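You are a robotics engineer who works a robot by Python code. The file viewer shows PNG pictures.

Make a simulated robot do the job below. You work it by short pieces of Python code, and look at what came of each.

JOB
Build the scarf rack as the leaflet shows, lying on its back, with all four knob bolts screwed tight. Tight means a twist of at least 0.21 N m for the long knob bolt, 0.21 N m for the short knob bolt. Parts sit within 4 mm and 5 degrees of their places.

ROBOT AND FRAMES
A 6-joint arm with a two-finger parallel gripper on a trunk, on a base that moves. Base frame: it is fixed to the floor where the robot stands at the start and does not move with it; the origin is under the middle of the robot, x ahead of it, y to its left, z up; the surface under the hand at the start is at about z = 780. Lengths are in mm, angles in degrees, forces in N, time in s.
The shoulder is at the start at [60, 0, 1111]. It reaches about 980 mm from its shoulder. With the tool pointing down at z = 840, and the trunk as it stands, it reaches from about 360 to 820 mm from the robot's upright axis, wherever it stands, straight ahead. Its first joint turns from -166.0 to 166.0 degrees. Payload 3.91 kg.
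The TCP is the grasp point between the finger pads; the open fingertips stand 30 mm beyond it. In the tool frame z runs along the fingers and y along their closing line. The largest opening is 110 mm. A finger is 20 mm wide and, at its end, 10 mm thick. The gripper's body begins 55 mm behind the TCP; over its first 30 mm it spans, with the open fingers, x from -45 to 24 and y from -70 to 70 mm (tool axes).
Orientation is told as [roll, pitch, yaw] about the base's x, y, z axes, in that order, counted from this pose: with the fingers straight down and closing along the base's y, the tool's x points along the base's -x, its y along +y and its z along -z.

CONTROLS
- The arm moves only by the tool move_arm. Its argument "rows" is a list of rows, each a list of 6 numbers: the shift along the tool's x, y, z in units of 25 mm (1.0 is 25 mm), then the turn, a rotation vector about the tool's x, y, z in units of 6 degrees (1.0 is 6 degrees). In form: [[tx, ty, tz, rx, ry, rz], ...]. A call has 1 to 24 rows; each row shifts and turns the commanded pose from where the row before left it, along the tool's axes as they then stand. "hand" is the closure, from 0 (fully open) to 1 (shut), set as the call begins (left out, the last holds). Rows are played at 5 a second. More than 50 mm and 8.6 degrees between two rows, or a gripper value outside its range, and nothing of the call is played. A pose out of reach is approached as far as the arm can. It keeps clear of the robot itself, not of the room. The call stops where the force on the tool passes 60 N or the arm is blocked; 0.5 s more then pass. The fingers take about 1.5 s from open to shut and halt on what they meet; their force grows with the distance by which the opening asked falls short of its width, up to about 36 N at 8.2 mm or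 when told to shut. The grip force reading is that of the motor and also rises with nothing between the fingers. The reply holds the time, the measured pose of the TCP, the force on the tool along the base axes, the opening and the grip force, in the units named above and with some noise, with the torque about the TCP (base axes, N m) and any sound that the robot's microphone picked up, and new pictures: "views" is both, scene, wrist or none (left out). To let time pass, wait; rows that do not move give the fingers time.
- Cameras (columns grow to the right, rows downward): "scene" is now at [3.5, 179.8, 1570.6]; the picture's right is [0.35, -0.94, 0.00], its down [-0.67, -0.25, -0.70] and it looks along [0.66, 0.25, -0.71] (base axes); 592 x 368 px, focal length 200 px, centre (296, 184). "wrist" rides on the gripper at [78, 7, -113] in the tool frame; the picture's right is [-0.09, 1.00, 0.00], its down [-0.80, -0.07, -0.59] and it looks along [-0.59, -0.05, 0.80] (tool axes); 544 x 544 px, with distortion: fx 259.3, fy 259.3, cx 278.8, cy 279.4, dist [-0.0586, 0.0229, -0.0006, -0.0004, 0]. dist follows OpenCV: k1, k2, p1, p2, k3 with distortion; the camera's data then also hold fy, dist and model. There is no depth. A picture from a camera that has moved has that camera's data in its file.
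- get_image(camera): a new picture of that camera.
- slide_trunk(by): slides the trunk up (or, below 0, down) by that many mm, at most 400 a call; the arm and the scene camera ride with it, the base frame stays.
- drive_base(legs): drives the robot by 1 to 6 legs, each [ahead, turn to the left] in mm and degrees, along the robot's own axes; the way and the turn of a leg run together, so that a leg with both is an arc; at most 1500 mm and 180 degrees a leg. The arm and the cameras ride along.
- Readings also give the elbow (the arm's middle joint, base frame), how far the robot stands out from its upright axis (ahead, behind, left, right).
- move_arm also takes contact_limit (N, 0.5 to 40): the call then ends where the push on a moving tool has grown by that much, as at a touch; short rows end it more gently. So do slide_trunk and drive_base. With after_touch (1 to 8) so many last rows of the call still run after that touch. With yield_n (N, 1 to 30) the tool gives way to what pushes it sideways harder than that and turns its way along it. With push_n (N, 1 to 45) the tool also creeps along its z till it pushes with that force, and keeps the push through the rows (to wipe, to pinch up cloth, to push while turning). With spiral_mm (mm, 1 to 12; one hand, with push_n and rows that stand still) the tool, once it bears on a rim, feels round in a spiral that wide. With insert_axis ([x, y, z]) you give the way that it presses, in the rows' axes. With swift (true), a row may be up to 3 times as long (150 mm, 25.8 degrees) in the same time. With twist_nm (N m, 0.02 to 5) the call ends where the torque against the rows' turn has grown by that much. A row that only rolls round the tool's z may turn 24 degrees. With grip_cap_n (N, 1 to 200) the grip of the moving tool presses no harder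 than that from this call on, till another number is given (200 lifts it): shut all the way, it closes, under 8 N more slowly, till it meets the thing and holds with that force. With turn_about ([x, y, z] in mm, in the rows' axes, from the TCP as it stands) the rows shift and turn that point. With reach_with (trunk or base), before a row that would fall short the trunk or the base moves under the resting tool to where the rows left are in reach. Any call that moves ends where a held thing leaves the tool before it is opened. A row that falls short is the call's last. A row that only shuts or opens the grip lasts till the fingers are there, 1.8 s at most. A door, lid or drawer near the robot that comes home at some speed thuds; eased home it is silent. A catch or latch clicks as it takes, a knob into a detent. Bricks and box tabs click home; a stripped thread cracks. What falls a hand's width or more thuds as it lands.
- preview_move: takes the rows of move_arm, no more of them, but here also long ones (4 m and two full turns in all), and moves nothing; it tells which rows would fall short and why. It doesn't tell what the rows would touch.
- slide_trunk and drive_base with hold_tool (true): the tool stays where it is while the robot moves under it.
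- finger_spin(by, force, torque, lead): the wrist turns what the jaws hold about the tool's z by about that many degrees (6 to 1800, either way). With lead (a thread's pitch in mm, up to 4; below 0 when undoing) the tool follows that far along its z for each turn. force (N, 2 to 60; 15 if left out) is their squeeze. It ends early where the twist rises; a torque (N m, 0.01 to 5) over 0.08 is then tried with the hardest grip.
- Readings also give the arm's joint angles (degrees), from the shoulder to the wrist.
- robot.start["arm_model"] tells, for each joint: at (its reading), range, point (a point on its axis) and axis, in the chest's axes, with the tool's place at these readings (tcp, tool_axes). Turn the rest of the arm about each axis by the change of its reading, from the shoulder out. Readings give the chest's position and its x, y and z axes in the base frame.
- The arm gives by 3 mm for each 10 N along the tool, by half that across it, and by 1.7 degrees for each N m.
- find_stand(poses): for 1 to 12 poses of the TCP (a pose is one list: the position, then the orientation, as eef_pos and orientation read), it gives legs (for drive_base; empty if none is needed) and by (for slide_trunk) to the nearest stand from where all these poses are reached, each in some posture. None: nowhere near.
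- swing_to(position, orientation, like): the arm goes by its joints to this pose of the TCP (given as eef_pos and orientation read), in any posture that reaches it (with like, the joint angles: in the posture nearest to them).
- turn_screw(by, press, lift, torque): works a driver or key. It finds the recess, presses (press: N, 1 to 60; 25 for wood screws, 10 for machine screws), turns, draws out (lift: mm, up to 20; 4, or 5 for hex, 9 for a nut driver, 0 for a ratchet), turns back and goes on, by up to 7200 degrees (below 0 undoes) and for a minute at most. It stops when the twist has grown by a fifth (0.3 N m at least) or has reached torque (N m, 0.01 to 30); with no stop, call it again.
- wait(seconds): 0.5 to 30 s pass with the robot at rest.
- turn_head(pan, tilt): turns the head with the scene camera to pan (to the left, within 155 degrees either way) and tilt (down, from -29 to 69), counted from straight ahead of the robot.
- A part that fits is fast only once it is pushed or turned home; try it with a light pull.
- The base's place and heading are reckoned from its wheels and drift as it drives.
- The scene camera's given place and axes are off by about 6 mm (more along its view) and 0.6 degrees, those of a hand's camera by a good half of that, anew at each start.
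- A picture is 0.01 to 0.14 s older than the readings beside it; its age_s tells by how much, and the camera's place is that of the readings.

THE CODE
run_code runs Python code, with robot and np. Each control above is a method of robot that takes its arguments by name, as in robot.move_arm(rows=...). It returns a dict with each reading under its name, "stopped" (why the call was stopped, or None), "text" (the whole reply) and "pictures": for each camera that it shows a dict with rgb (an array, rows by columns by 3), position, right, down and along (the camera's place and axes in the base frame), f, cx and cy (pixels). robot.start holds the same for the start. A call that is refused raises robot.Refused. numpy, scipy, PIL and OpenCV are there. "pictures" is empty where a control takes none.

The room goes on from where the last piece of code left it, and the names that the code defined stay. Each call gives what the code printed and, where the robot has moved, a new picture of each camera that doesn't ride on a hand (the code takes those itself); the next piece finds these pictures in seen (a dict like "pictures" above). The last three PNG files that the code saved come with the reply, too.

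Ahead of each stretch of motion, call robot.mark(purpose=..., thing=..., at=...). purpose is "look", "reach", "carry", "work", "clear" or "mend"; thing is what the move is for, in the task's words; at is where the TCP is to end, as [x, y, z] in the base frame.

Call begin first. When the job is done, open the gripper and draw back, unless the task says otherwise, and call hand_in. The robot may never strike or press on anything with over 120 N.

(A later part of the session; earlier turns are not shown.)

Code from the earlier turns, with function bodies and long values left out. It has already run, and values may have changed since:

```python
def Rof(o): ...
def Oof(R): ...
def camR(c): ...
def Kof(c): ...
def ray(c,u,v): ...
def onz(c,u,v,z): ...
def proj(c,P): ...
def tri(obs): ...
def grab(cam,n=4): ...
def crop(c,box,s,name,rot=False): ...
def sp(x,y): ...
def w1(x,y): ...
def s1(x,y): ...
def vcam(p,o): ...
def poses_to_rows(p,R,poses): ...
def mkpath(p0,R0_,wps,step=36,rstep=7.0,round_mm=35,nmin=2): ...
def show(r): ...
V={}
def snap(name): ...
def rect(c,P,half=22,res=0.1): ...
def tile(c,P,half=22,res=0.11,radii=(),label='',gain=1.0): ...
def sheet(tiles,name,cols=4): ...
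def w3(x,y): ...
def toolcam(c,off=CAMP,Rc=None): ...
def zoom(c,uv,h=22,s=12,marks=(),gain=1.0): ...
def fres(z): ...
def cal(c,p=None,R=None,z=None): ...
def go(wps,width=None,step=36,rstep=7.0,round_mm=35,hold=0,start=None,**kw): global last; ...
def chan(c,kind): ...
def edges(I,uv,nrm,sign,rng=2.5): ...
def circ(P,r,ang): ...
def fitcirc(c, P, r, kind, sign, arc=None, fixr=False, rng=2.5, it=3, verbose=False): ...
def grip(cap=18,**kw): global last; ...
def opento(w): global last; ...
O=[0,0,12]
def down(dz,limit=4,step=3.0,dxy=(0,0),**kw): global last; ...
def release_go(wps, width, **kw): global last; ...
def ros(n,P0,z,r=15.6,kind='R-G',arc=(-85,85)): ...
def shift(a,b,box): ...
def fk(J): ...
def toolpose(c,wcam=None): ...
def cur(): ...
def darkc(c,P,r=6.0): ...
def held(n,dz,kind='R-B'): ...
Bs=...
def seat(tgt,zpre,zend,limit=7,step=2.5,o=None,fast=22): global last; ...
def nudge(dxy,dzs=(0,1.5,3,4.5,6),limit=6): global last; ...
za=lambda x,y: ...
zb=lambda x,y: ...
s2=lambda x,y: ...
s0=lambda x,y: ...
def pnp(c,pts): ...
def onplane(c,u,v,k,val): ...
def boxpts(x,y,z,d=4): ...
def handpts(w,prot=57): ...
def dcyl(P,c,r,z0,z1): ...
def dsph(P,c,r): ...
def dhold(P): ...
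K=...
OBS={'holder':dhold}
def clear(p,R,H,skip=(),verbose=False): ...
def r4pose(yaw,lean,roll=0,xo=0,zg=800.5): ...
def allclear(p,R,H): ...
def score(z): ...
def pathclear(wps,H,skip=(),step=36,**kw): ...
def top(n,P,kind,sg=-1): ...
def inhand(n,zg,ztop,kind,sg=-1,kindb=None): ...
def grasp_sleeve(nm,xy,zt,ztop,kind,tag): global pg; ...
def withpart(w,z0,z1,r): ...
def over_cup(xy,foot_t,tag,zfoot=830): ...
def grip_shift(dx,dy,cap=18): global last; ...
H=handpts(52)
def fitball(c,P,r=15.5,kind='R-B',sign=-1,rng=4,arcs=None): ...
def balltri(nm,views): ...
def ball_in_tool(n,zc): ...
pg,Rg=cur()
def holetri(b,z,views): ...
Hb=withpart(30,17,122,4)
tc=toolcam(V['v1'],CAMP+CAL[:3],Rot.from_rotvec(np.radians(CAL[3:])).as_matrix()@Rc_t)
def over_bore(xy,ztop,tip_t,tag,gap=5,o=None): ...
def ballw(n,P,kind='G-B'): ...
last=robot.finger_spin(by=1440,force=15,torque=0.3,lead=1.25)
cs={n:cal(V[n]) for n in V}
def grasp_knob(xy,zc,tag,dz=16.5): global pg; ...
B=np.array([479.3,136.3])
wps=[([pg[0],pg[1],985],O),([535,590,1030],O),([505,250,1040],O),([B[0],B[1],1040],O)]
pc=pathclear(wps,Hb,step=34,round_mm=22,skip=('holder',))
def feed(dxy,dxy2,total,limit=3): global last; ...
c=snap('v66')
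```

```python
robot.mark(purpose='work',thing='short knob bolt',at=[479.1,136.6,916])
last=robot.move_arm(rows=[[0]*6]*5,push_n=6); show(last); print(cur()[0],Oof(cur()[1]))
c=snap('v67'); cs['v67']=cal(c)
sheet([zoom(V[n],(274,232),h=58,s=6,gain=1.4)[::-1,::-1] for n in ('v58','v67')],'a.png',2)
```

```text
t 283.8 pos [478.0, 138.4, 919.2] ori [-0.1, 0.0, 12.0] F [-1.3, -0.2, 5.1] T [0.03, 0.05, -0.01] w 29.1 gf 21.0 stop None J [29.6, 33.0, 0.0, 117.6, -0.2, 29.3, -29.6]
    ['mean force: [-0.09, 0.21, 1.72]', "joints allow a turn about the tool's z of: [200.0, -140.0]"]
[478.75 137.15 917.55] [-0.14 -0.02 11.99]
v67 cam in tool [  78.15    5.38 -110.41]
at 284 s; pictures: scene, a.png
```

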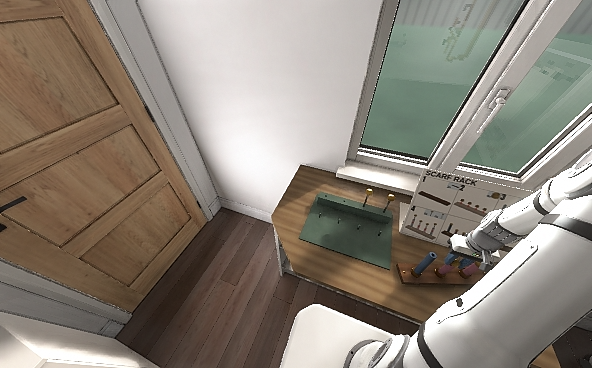

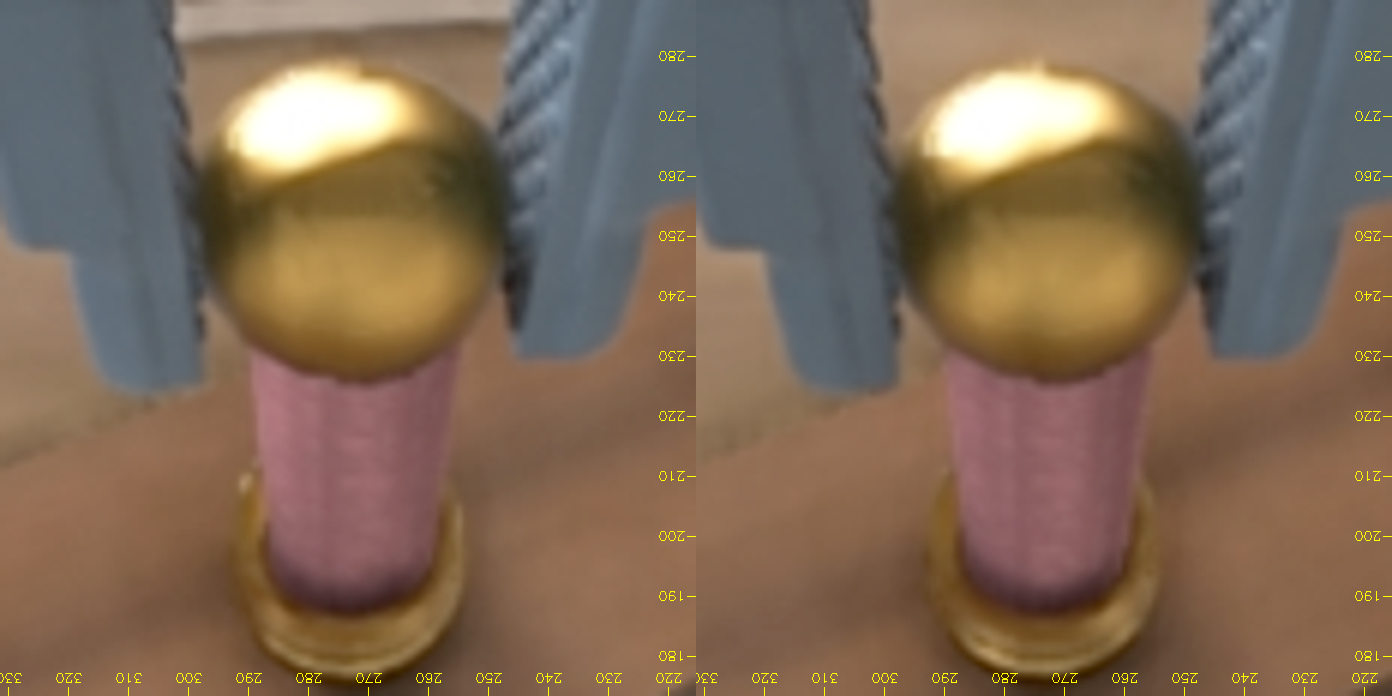

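```python
robot.mark(purpose='work',thing='short knob bolt',at=[479.1,136.6,910])
last=robot.finger_spin(by=1800,force=15,torque=0.3,lead=1.25); print(last['text'])
print(cur()[0],Oof(cur()[1]))
c=snap('v68'); cs['v68']=cal(c); crop(c,(0,0,544,330),3,'b.png',True)
```

```text
clock: 344.3
eef_pos: [480.2, 136.5, 914.3]
orientation: [0.8, -0.5, -168.1]
contact_force: [-0.5, -0.2, 0.8]
mean force: [-0.33, 0.33, -0.65]
wrist_torque: [0.02, 0.0, -0.01]
grip_width: 45.4
gripper_force: 0.0
joint angles: [29.1, 33.4, 0.0, 117.5, -1.9, 29.1, 152.4]
elbow: [276.6, 202.0, 1421.8]
trunk travel left (down, up): [-536.0, 74.0]
robot x, y, heading: [-18.9, 268.1, 11.9]
stands out: [569.0, 260.0, 269.0, 284.0]
chest position: [-21.3, 267.2, 1111.1]
chest axes: [[0.9786, 0.2058, -0.0001], [-0.2058, 0.9786, 0.0], [0.0001, 0.0, 1.0]]
head pan, tilt: [20.5, 45.3]
fingers rolled: 1080.0
strokes: 7
[479.95 137.37 914.31] [   0.86   -0.46 -167.93]
v68 cam in tool [  77.5     5.45 -113.12]
at 344 s; pictures: scene, b.png
```

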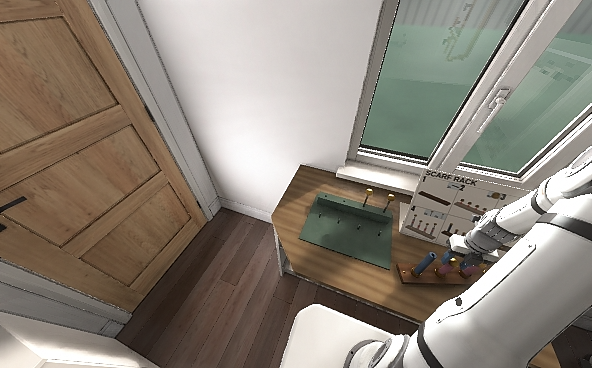

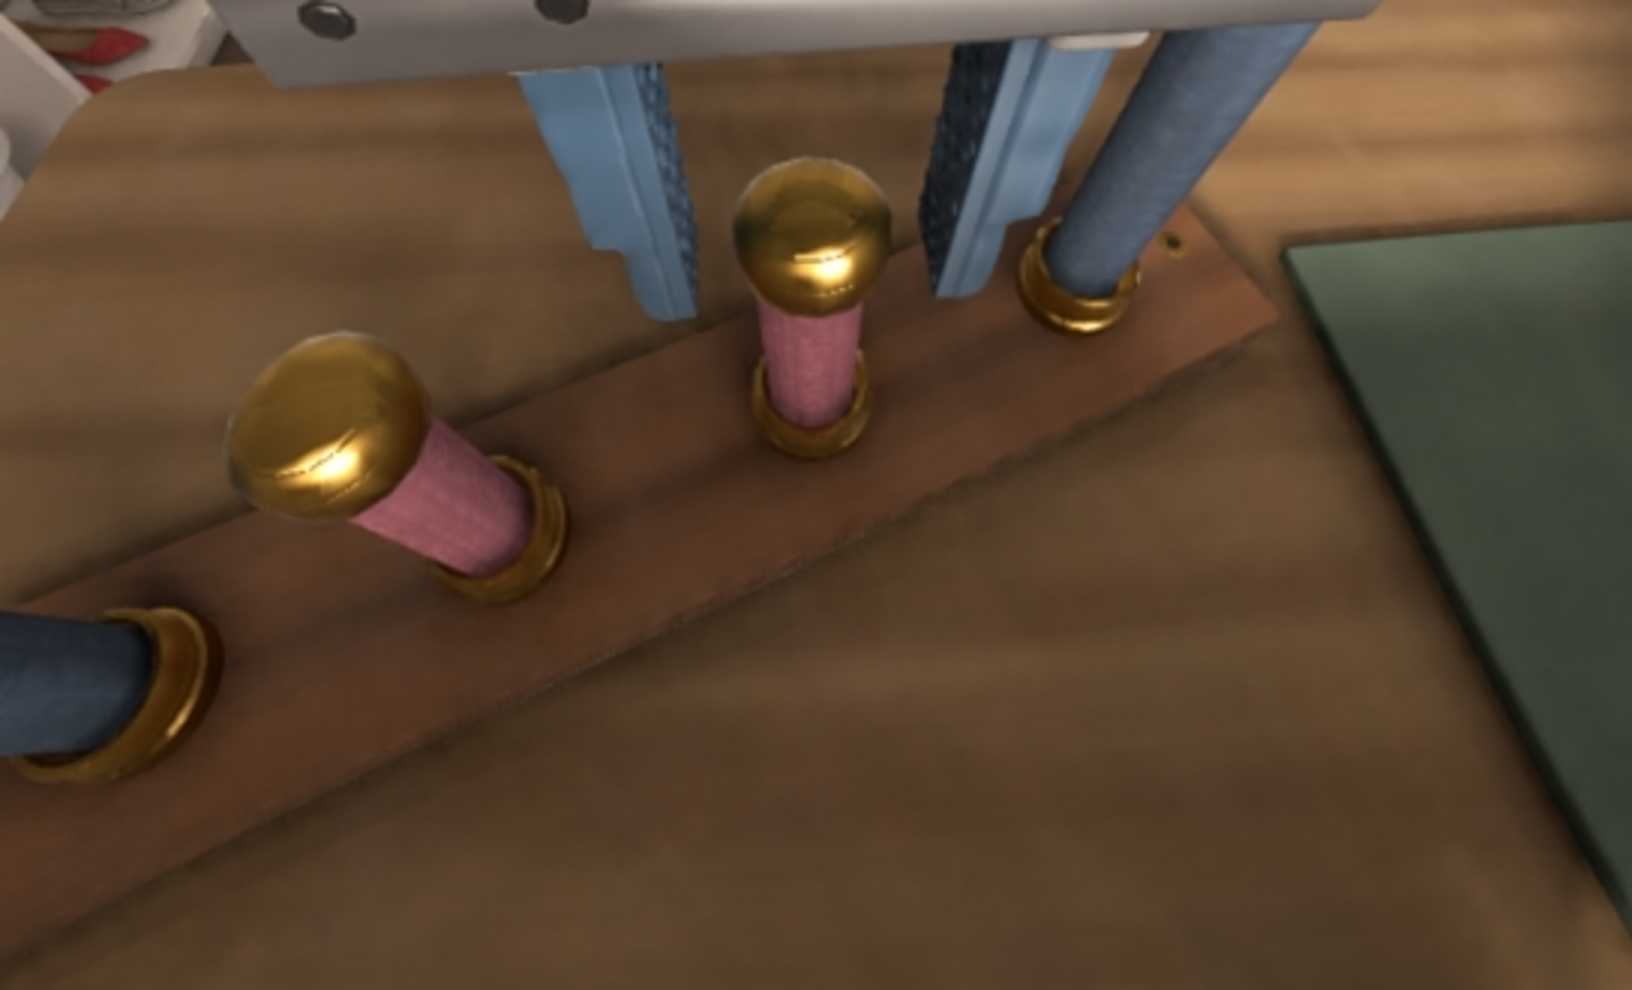

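```python
last=robot.finger_spin(by=1080,force=15,torque=0.3,lead=1.4); print(last['text'])
print(cur()[0],Oof(cur()[1]))
c=snap('v69'); cs['v69']=cal(c); crop(c,(0,0,544,330),3,'b.png',True)
```

```text
clock: 389.0
eef_pos: [480.9, 138.3, 911.5]
orientation: [-0.4, -0.4, -29.6]
contact_force: [-0.5, 0.1, -0.3]
mean force: [-0.23, -0.09, 0.02]
wrist_torque: [-0.03, 0.03, 0.0]
grip_width: 46.1
gripper_force: 0.2
joint angles: [29.3, 33.6, 0.0, 117.6, -1.0, 28.4, 13.0]
elbow: [278.7, 204.1, 1423.7]
trunk travel left (down, up): [-536.0, 74.0]
robot x, y, heading: [-18.9, 268.1, 11.9]
stands out: [524.0, 260.0, 269.0, 287.0]
chest position: [-21.3, 267.2, 1111.1]
chest axes: [[0.9786, 0.2058, -0.0001], [-0.2058, 0.9786, 0.0], [0.0001, 0.0, 1.0]]
head pan, tilt: [20.5, 45.3]
fingers rolled: 400.0
strokes: 5
stopped: the twist at the wrist rose to the torque asked for
[480.52 138.06 912.14] [ -0.39  -0.39 -29.55]
v69 cam in tool [  79.33    6.82 -114.11]
at 389 s; pictures: scene, b.png
```

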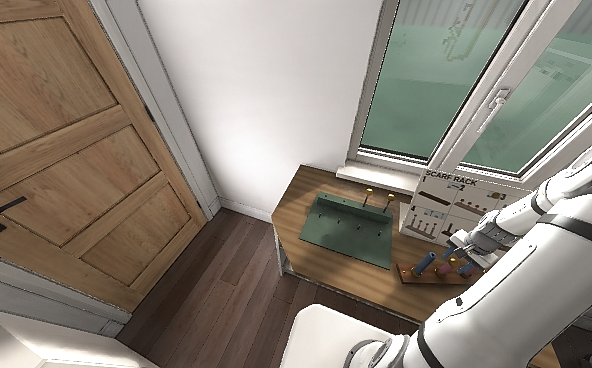

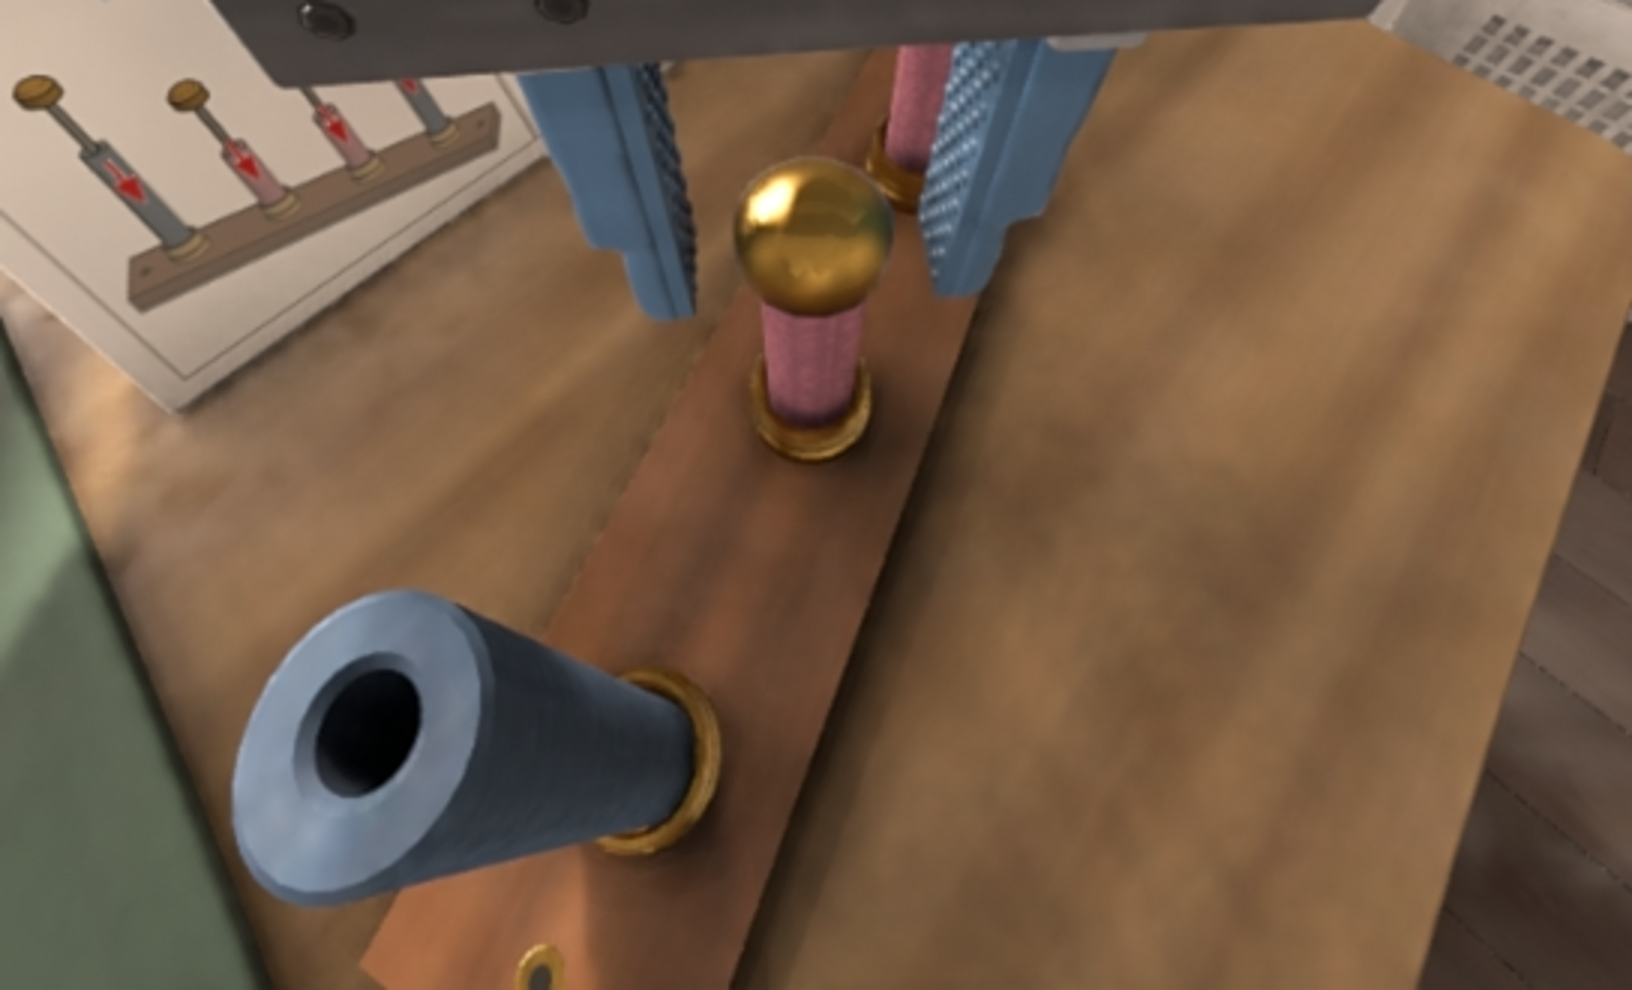

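```python
p,R=cur()
OBS['b2']=(lambda P,k=Bs['b2']:np.minimum(dcyl(P,k,11.7,800,887),dsph(P,np.array([k[0],k[1],893]),15)))
K['k3']=np.array([603.6,481.5,935.]); K['k4']=np.array([622,393.5,935.])
robot.mark(purpose='clear',thing='short knob bolt',at=[float(p[0]),float(p[1]),965])
go([([p[0],p[1],965],[0,0,-27])],width=52,step=28)
c=snap('v70'); crop(c,(0,0,544,330),3,'a.png',True)
P=K['k3']; robot.mark(purpose='reach',thing='long knob bolt',at=[float(P[0]),float(P[1]),952])
wps=[([510,210,1020],[0,0,-15]),([P[0],P[1],1010],O)]
pc=pathclear(wps,H,step=42); print(pc); assert min(pc)>18
go(wps,step=42)
c=snap('v71'); crop(c,(0,0,544,330),3,'b.png',True)
cs={n:cal(V[n]) for n in V}
uv,al,sd=fitball(cs['v71'],K['k3'],14.6); print(onz(cs['v71'],*uv,935),sd,np.sin(al)*np.linalg.norm(K['k3']-cs['v71']['position']))
uv2,al,sd=fitball(cs['v54'],cs['v54']['position']+ray(cs['v54'],*w3(1270,224))*180,14.6,kind='G-B',sign=0); print(tri([(cs['v71'],*uv),(cs['v54'],*uv2)]),sd)
```

```text
t 390.0 pos [481.3, 137.6, 964.7] ori [-0.1, -0.1, -27.1] F [0.2, -0.6, -0.1] T [-0.01, 0.03, 0.0] w 52.0 gf 0.1 stop None J [29.5, 27.5, 0.0, 116.7, -0.3, 35.7, 9.8]
    ["joints allow a turn about the tool's z of: [160.0, -180.0]"]
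   at [480.85 137.49 965.14] [ -0.18  -0.04 -27.14] err [ 0.34 -0.58  0.14]
v70 cam in tool [  78.63    7.65 -113.45]
[38.0, 59.0, 71.0, 80.0, 96.0, 73.0, 55.0, 51.0, 34.0, 30.0, 35.0]
t 392.7 pos [602.5, 481.5, 1012.5] ori [-0.1, 0.0, 11.7] F [0.8, 0.2, -0.5] T [0.02, -0.03, 0.02] w 52.0 gf 0.1 stop None J [-7.8, 38.2, 0.0, 87.3, -0.1, 54.5, 7.9]
    ["joints allow a turn about the tool's z of: [160.0, -180.0]"]
   at [ 602.17  480.93 1012.98] [-0.05  0.04 11.87] err [-1.43 -0.57  2.98]
v71 cam in tool [  78.93    6.75 -114.41]
[602.77 483.47 935.  ] 0.34420755741686615 14.101516440140362
(array([602.46, 483.48, 936.18]), [array([0.1, 0.2]), array([-0.1, -0.3])]) 0.4003557916198965
at 393 s; pictures: scene, a.png, b.png
```

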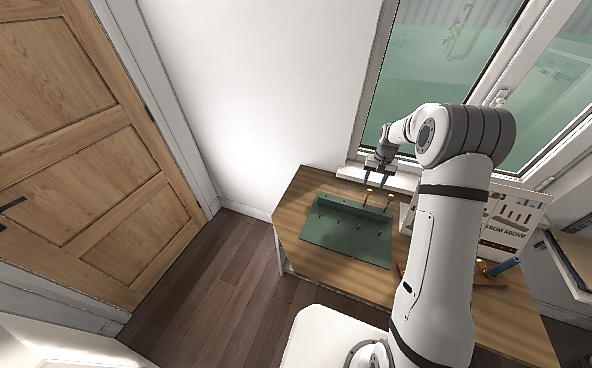

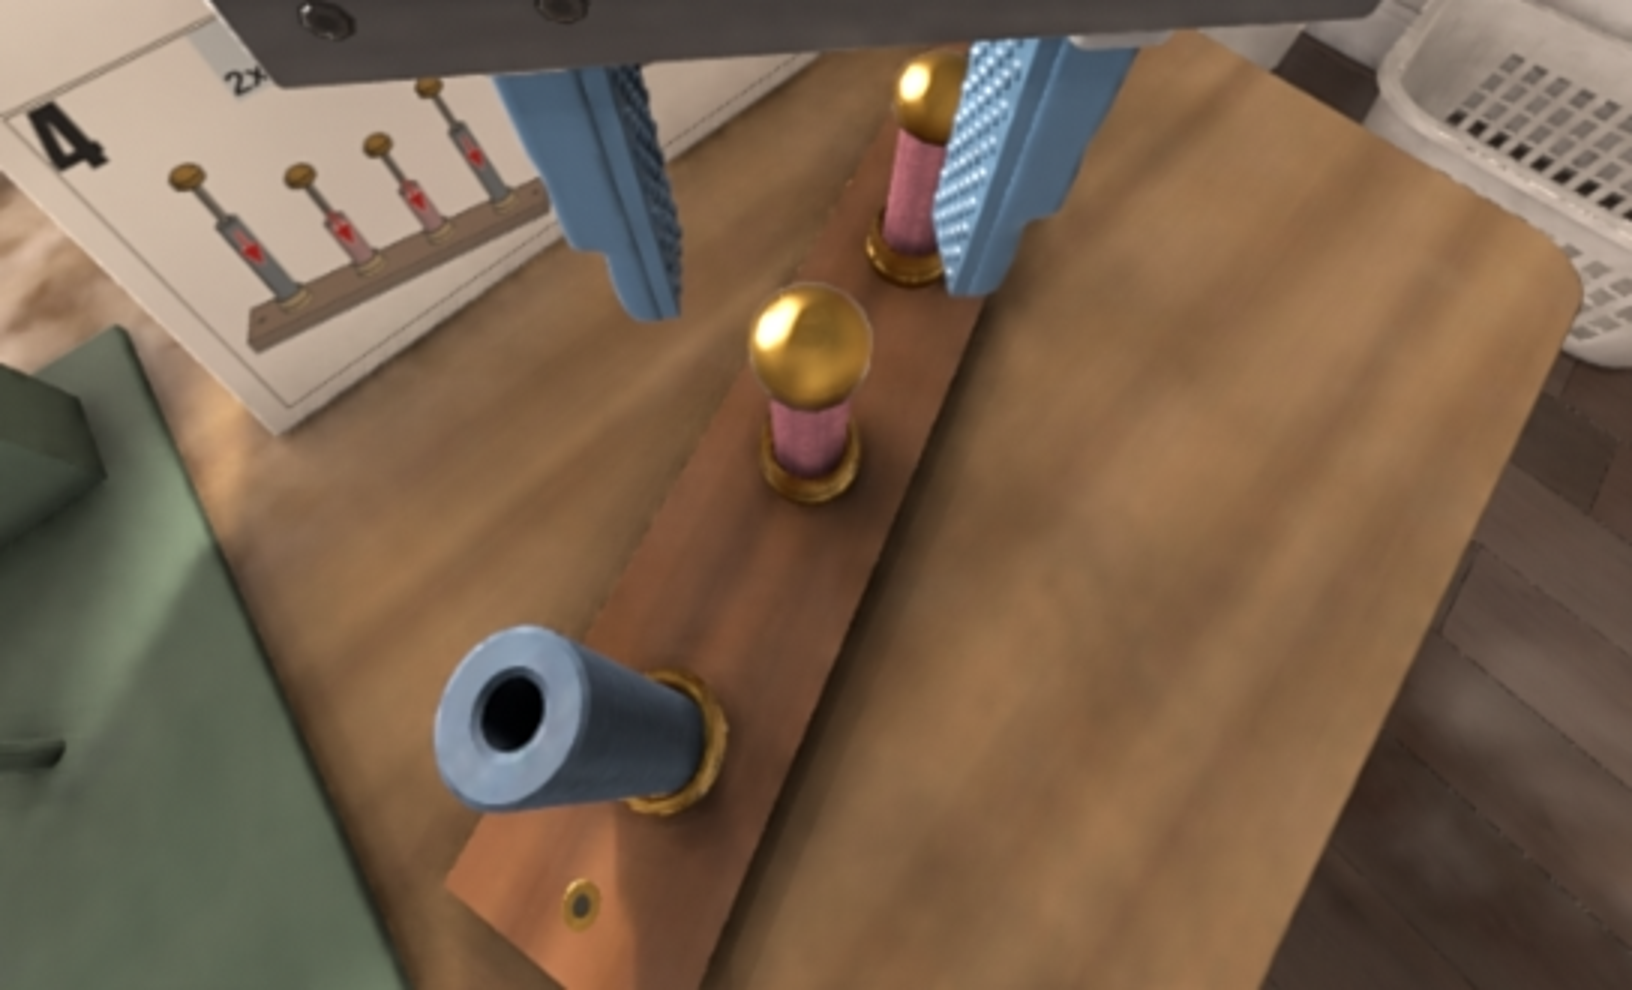

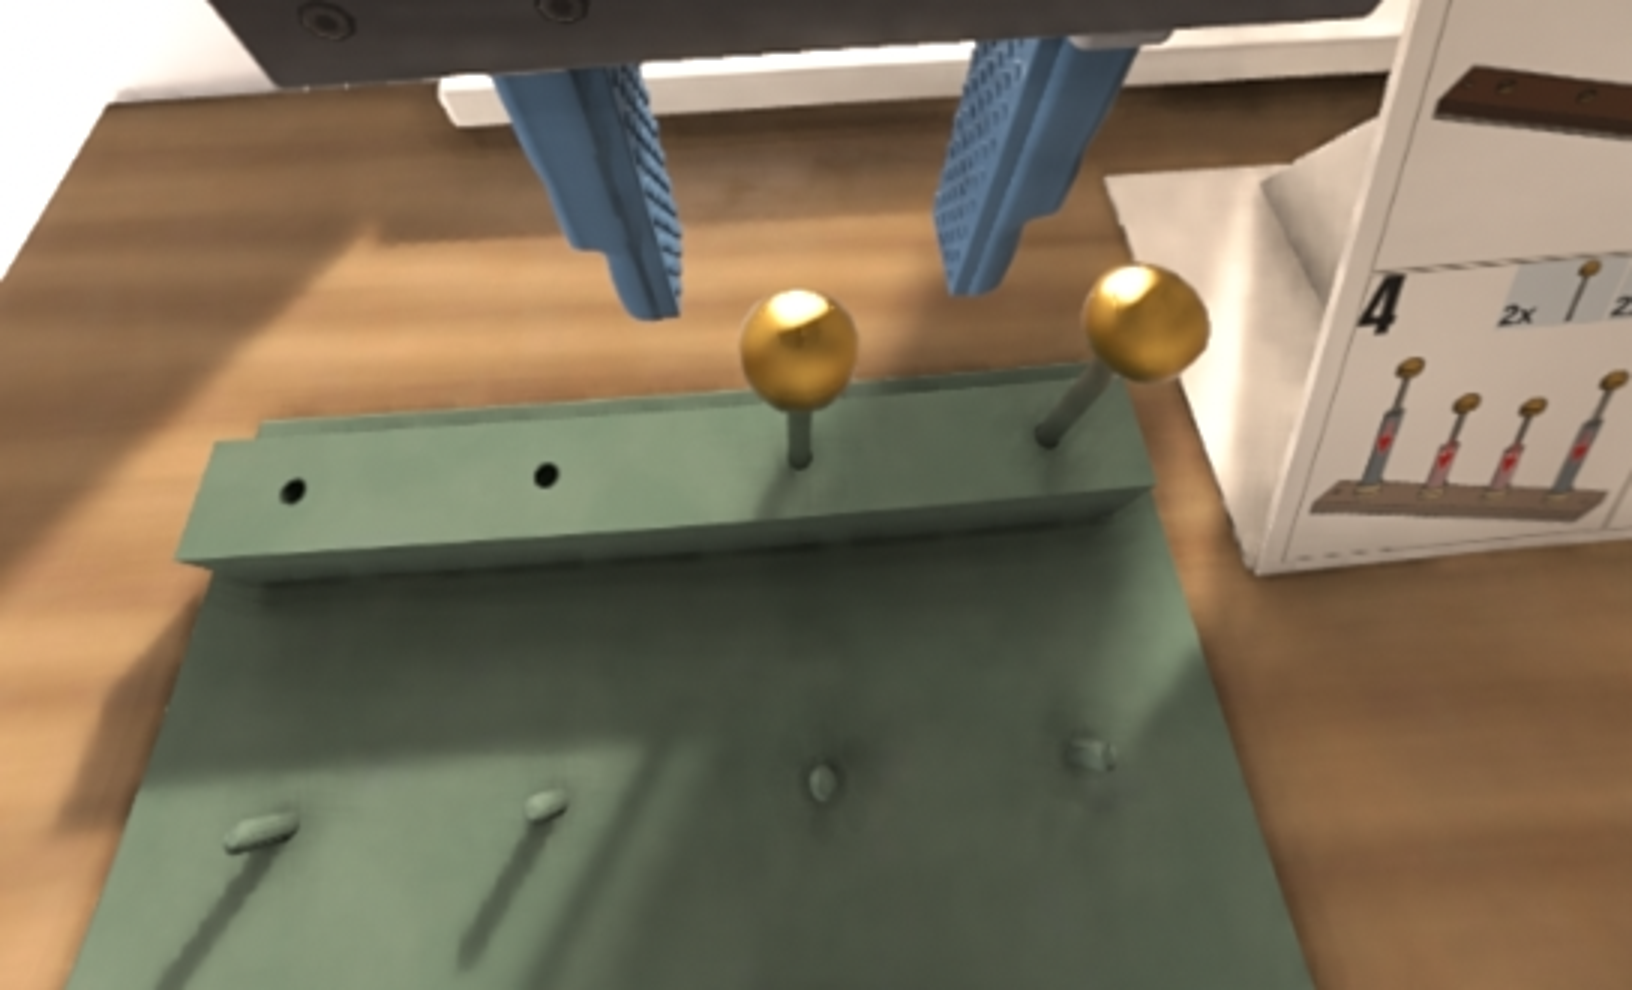

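```python
uv,al,sd=fitball(cs['v71'],K['k4'],14.6); K['k4']=onz(cs['v71'],*uv,936); print(K['k4'],sd)
grasp_knob((602.7,483.5),936,'v72')
del OBS['k3']
B=np.array([572.4,-17.7]); robot.mark(purpose='carry',thing='long knob bolt',at=[572.4,-17.7,966])
Hl=withpart(30,17,171,4)
wps=[([pg[0],pg[1],1040],O),([572,420,1110],O),([572,150,1138],O),([B[0],B[1],1136],O)]
pc=pathclear(wps,Hl,step=34,round_mm=22,skip=('holder',)); print(pc); assert min(pc)>18
go(wps,step=34,round_mm=22)
c=snap('v73'); cs['v73']=cal(c); crop(c,(0,0,544,330),3,'b.png',True)
sheet([zoom(V[n],(274,222),h=62,s=6,gain=1.4)[::-1,::-1] for n in ('v72b','v73')],'a.png',2)
sheet([zoom(V['v73'],(274,180),h=20,s=18,gain=1.4)[::-1,::-1]],'c.png',1)
print(darkc(cs['v73'],[*B,934.5],5.5), toolpose(V['v73'])[0])
```

```text
[620.53 394.4  936.  ] 0.498004847492099
t 394.0 pos [604.2, 485.1, 951.2] ori [0.0, 0.0, 11.7] F [-0.6, 0.0, 1.0] T [0.0, -0.03, 0.03] w 52.0 gf 0.1 stop None J [-8.1, 43.4, 0.0, 88.6, 0.0, 47.9, 8.2]
    ["joints allow a turn about the tool's z of: [160.0, -180.0]"]
   at [603.6  484.41 951.04] [-0.   -0.02 11.78] err [ 0.9   0.91 -1.46]
v72a cam in tool [  79.61    5.66 -112.6 ]
(array([-0.75, -0.23, 15.04]), np.float64(13.74), np.float64(0.42))
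t 395.9 pos [604.1, 484.9, 951.0] ori [0.0, -0.2, 11.7] F [-0.3, -0.8, -0.2] T [0.02, 0.04, 0.01] w 29.2 gf 20.7 stop None J [-8.0, 43.3, 0.0, 88.9, 0.1, 47.5, 8.0]
    ['mean force: [-0.16, 0.01, 0.0]', "joints allow a turn about the tool's z of: [160.0, -180.0]"]
v72b cam in tool [  79.66    6.47 -113.18]
zg [603.41 484.09 950.84] (array([-1.5 , -0.31, 14.84]), np.float64(15.11), np.float64(0.35))
[45.0, 56.0, 69.0, 57.0, 43.0, 35.0, 30.0, 40.0, 64.0, 92.0, 123.0, 125.0, 111.0, 102.0, 94.0, 77.0, 69.0, 43.0, 29.0, 29.0]
t 400.4 pos [576.6, -19.1, 1134.0] ori [0.0, 0.2, 12.4] F [-0.4, 0.5, -1.0] T [0.04, 0.02, -0.01] w 29.2 gf 20.4 stop None J [40.8, 33.9, 0.0, 74.7, -0.2, 71.6, -41.2]
    ["joints allow a turn about the tool's z of: [210.0, -130.0]"]
   at [ 576.22  -19.55 1134.52] [-0.01  0.3  12.37] err [ 3.82 -1.85 -1.48]
v73 cam in tool [  78.79    7.61 -113.73]
[570.84 -17.88 934.5 ] [ 576.22  -19.55 1134.52]
at 400 s; pictures: scene, b.png, a.png, c.png
```

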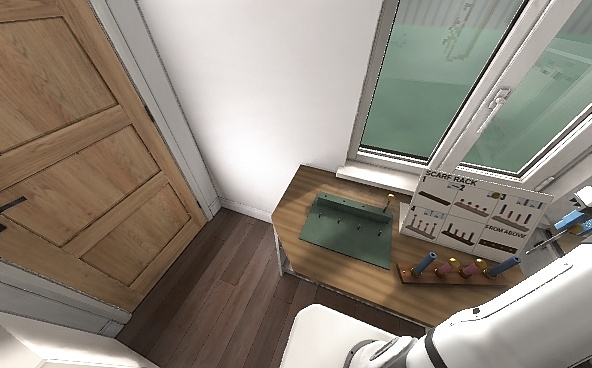

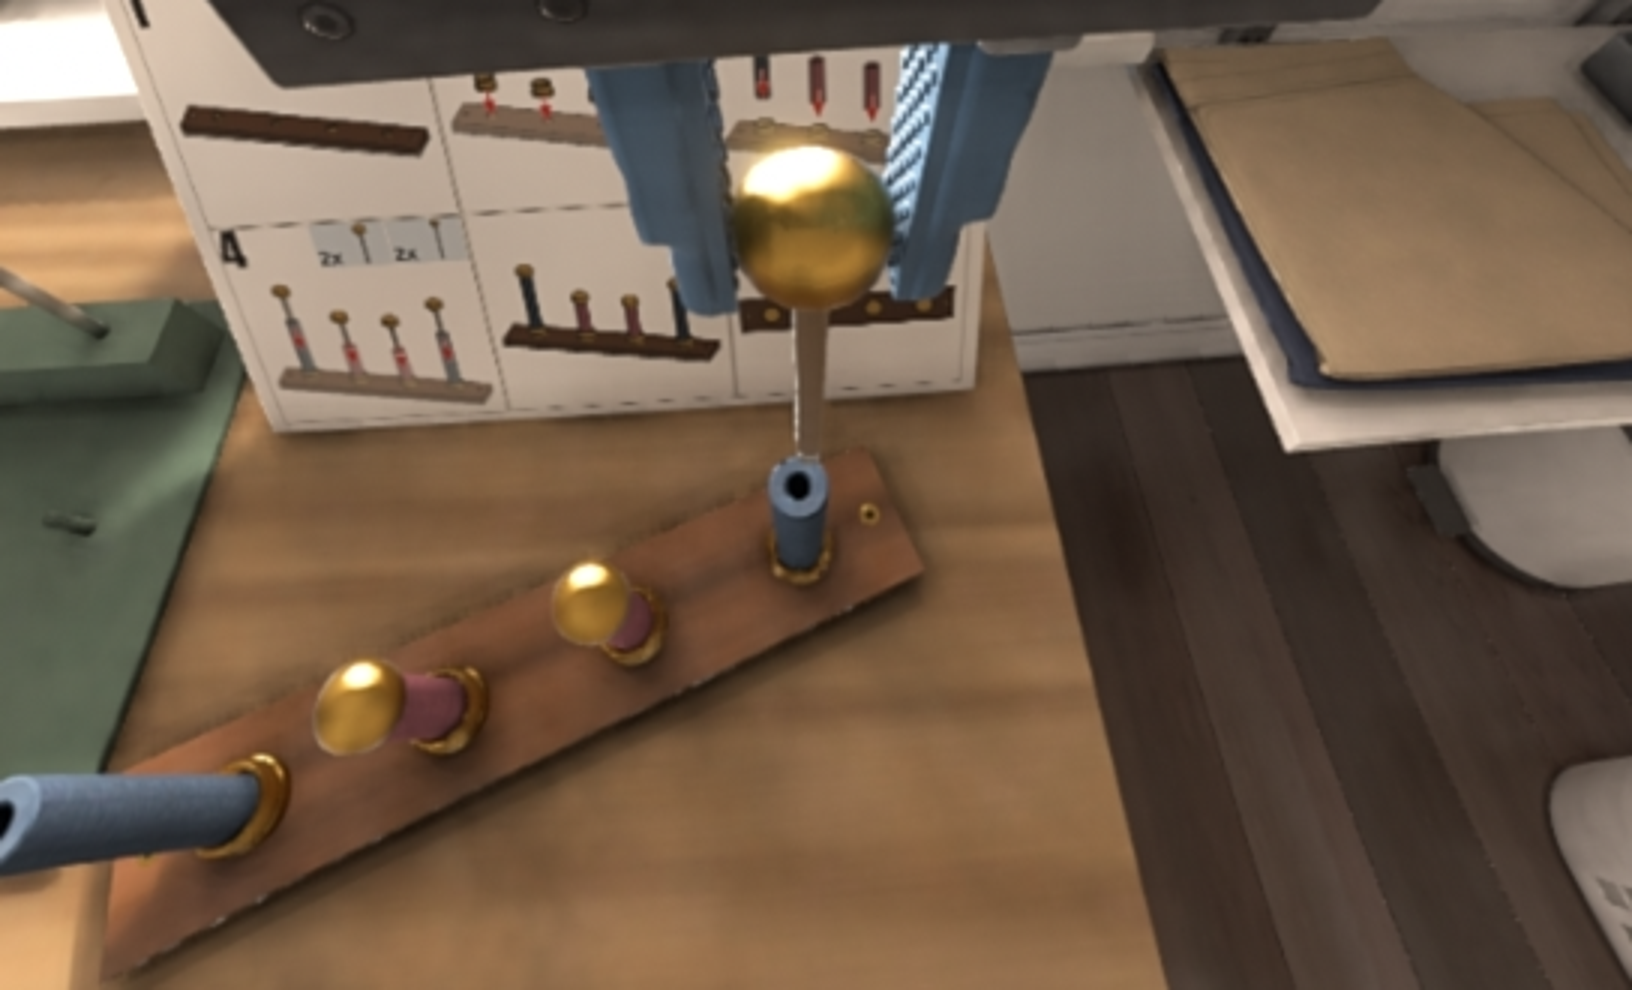

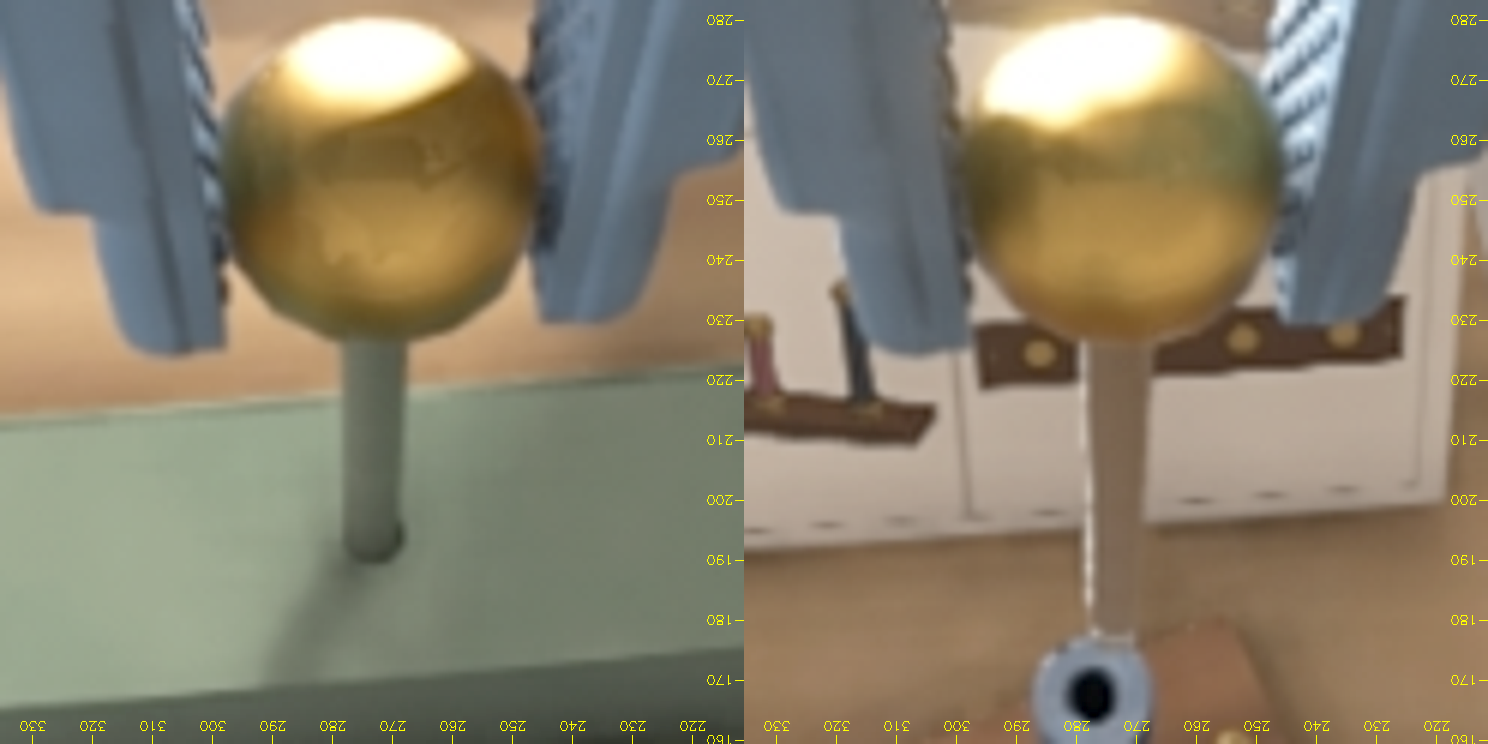

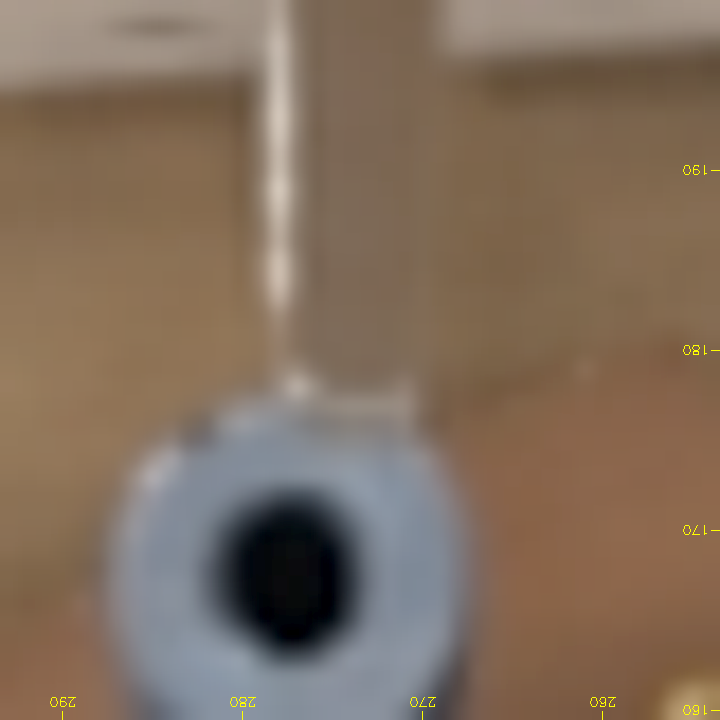

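```python
p,R=toolpose(V['v72b']); print('hole in tool',R.T@(onz(cs['v72b'],273.0,193.6,834.8)-p))
tt=onplane(tc,274.0,176.0,2,166.2); print(tt, onplane(tc,273.5,194.1,2,119))
print([darkc(cs[n],[572,-17.7,934.5],7) for n in ('v47','v56','v61','v64','v73')])
assert np.hypot(*tt[:2])<3.5
over_bore((571.2,-17.8),936,tt,'v74',gap=6)
```

```text
hole in tool [  1.61  -1.1  116.03]
[  3.5   -0.68 166.2 ] [  0.16  -0.84 119.  ]
[array([573.84, -17.55, 934.5 ]), array([573.71, -18.61, 934.5 ]), array([575.16, -19.11, 934.5 ]), array([574.45, -19.74, 934.5 ]), array([570.93, -17.81, 934.5 ])]
Traceback (most recent call last):
  File "code80", line 5, in <module>
    assert np.hypot(*tt[:2])<3.5
           ^^^^^^^^^^^^^^^^^^^^^
AssertionError
at 400 s; pictures: none, as the robot has not moved
```

```python
Ol=[0.2,-1.3,12]
over_bore((570.8,-17.9),936.5,np.array([3.1,-0.7,166.2]),'v74',gap=6,o=Ol)
```

```text
t 401.3 pos [569.9, -16.7, 1110.3] ori [0.1, -1.5, 12.1] F [-0.2, -0.2, -1.0] T [0.0, -0.02, 0.02] w 29.2 gf 20.6 stop None J [41.3, 33.1, 0.0, 80.0, 1.2, 65.8, -42.0]
    ["joints allow a turn about the tool's z of: [210.0, -130.0]"]
   at [ 569.52  -16.97 1110.36] [ 0.11 -1.5  12.11] err [-0.6   0.95  1.63]
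v74 cam in tool [  79.      7.23 -113.59]
tip [570.83 -17.07 944.13]
at 401 s; pictures: scene, a.png
```

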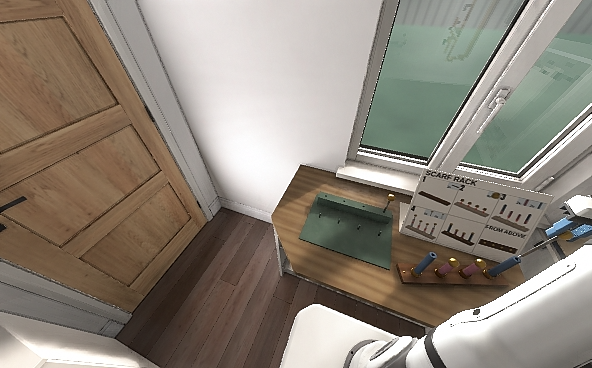

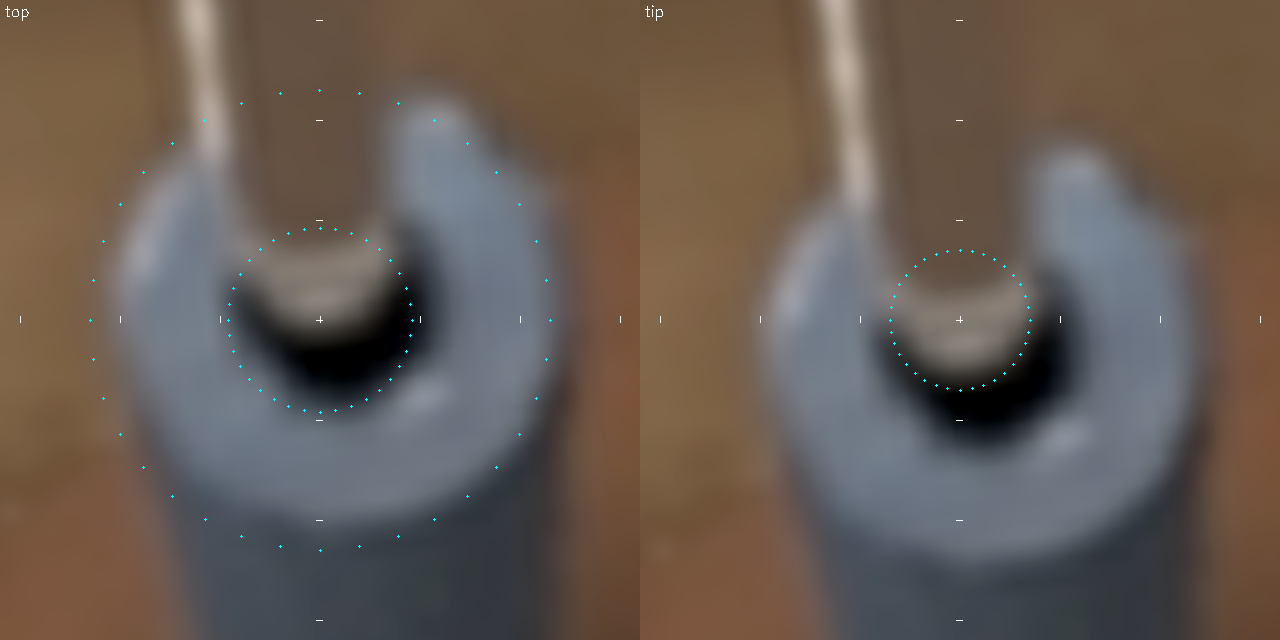

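```python
feed((0.5,-1.0),(0.2,0),151)
c=snap('v75'); cs['v75']=cal(c); print('rise over grasp',cur()[0][2]-pg[2],'(others: 12.4, 13.1)')
sheet([zoom(V[n],(274,226),h=62,s=6,gain=1.4)[::-1,::-1] for n in ('v74','v75')],'a.png',2)
```

```text
t 408.9 pos [572.0, -16.9, 963.0] ori [0.0, -1.5, 12.1] F [3.4, -1.1, -1.6] T [-0.04, -0.04, -0.01] w 29.2 gf 21.0 stop stopped in row 24: the force on the tool changed by as much as was asked; the commanded pose now lies on the row's line, as far along as the tool got J [41.2, 42.8, 0.0, 87.5, 1.3, 48.5, -42.2]
    ["joints allow a turn about the tool's z of: [210.0, -130.0]", "stopped in row 24: the force on the tool changed by as much as was asked; the commanded pose now lies on the row's line, as far along as the tool got"]
[571.17 -16.74 963.35] [-0.01 -1.46 12.04]
v75 cam in tool [  78.72    8.81 -113.7 ]
rise over grasp 12.513882486393186 (others: 12.4, 13.1)
at 409 s; pictures: scene, a.png
```

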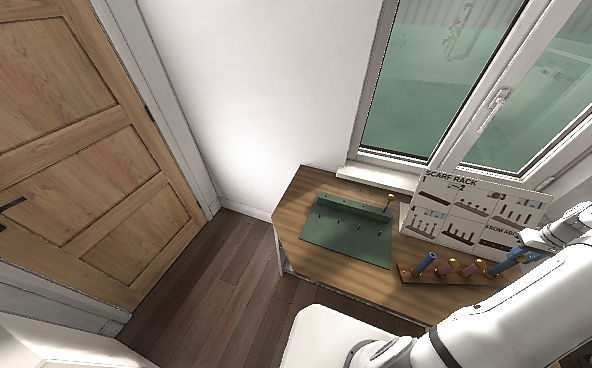

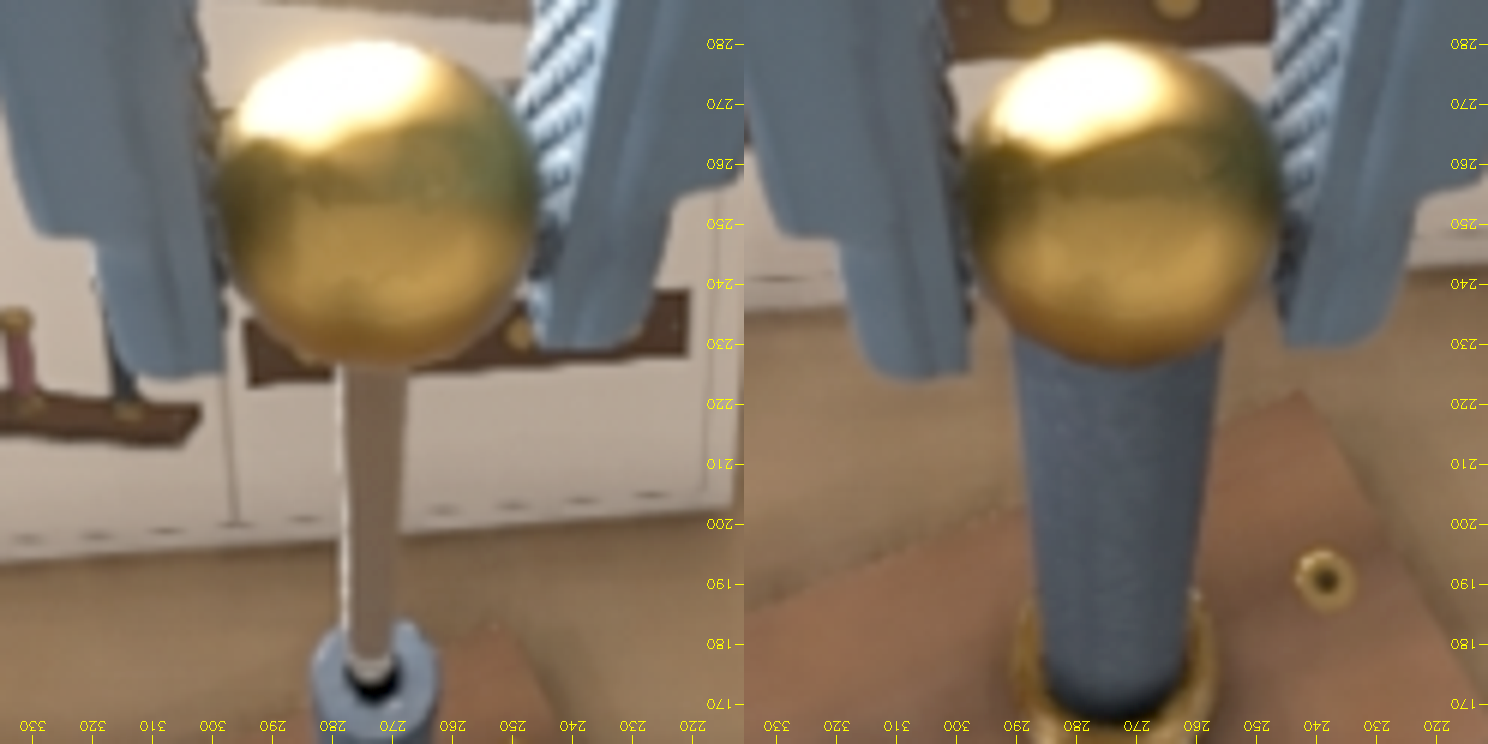

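```python
robot.mark(purpose='work',thing='long knob bolt',at=[572.3,-17.2,957])
go([([572.2,-17.1,963.3],O)],step=10)
assert np.linalg.norm(last['contact_force'])<12
last=robot.finger_spin(by=1800,force=15,torque=0.3,lead=1.4); print(last['text'])
print(cur()[0],Oof(cur()[1]))
c=snap('v76'); cs['v76']=cal(c); crop(c,(0,0,544,330),3,'b.png',True)
```

```text
t 409.6 pos [572.2, -16.8, 963.0] ori [0.1, -0.4, 12.2] F [0.5, 3.7, -1.6] T [-0.03, -0.08, 0.01] w 29.2 gf 21.0 stop None J [40.9, 43.3, 0.0, 86.6, 0.4, 49.9, -41.4]
    ["joints allow a turn about the tool's z of: [210.0, -130.0]"]
   at [571.59 -16.53 963.07] [ 0.1  -0.31 12.1 ] err [-0.61  0.57 -0.23]
clock: 470.9
eef_pos: [573.0, -17.3, 957.7]
orientation: [0.1, 0.6, -178.1]
contact_force: [-0.5, -0.4, -0.2]
mean force: [-0.33, -0.11, -0.15]
wrist_torque: [0.0, -0.02, 0.0]
grip_width: 45.3
gripper_force: 0.1
joint angles: [40.9, 43.6, 0.0, 86.9, 0.4, 49.0, 148.8]
elbow: [304.7, 133.1, 1376.8]
trunk travel left (down, up): [-536.0, 74.0]
robot x, y, heading: [-18.9, 268.1, 11.9]
stands out: [623.0, 260.0, 269.0, 459.0]
chest position: [-22.0, 265.4, 1111.0]
chest axes: [[0.9786, 0.2058, -0.0002], [-0.2058, 0.9786, 0.0], [0.0002, 0.0, 1.0]]
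head pan, tilt: [20.5, 45.3]
fingers rolled: 1090.0
strokes: 7
[572.27 -16.77 958.06] [   0.07    0.58 -178.12]
v76 cam in tool [  77.55    5.73 -113.68]
at 471 s; pictures: scene, b.png
```

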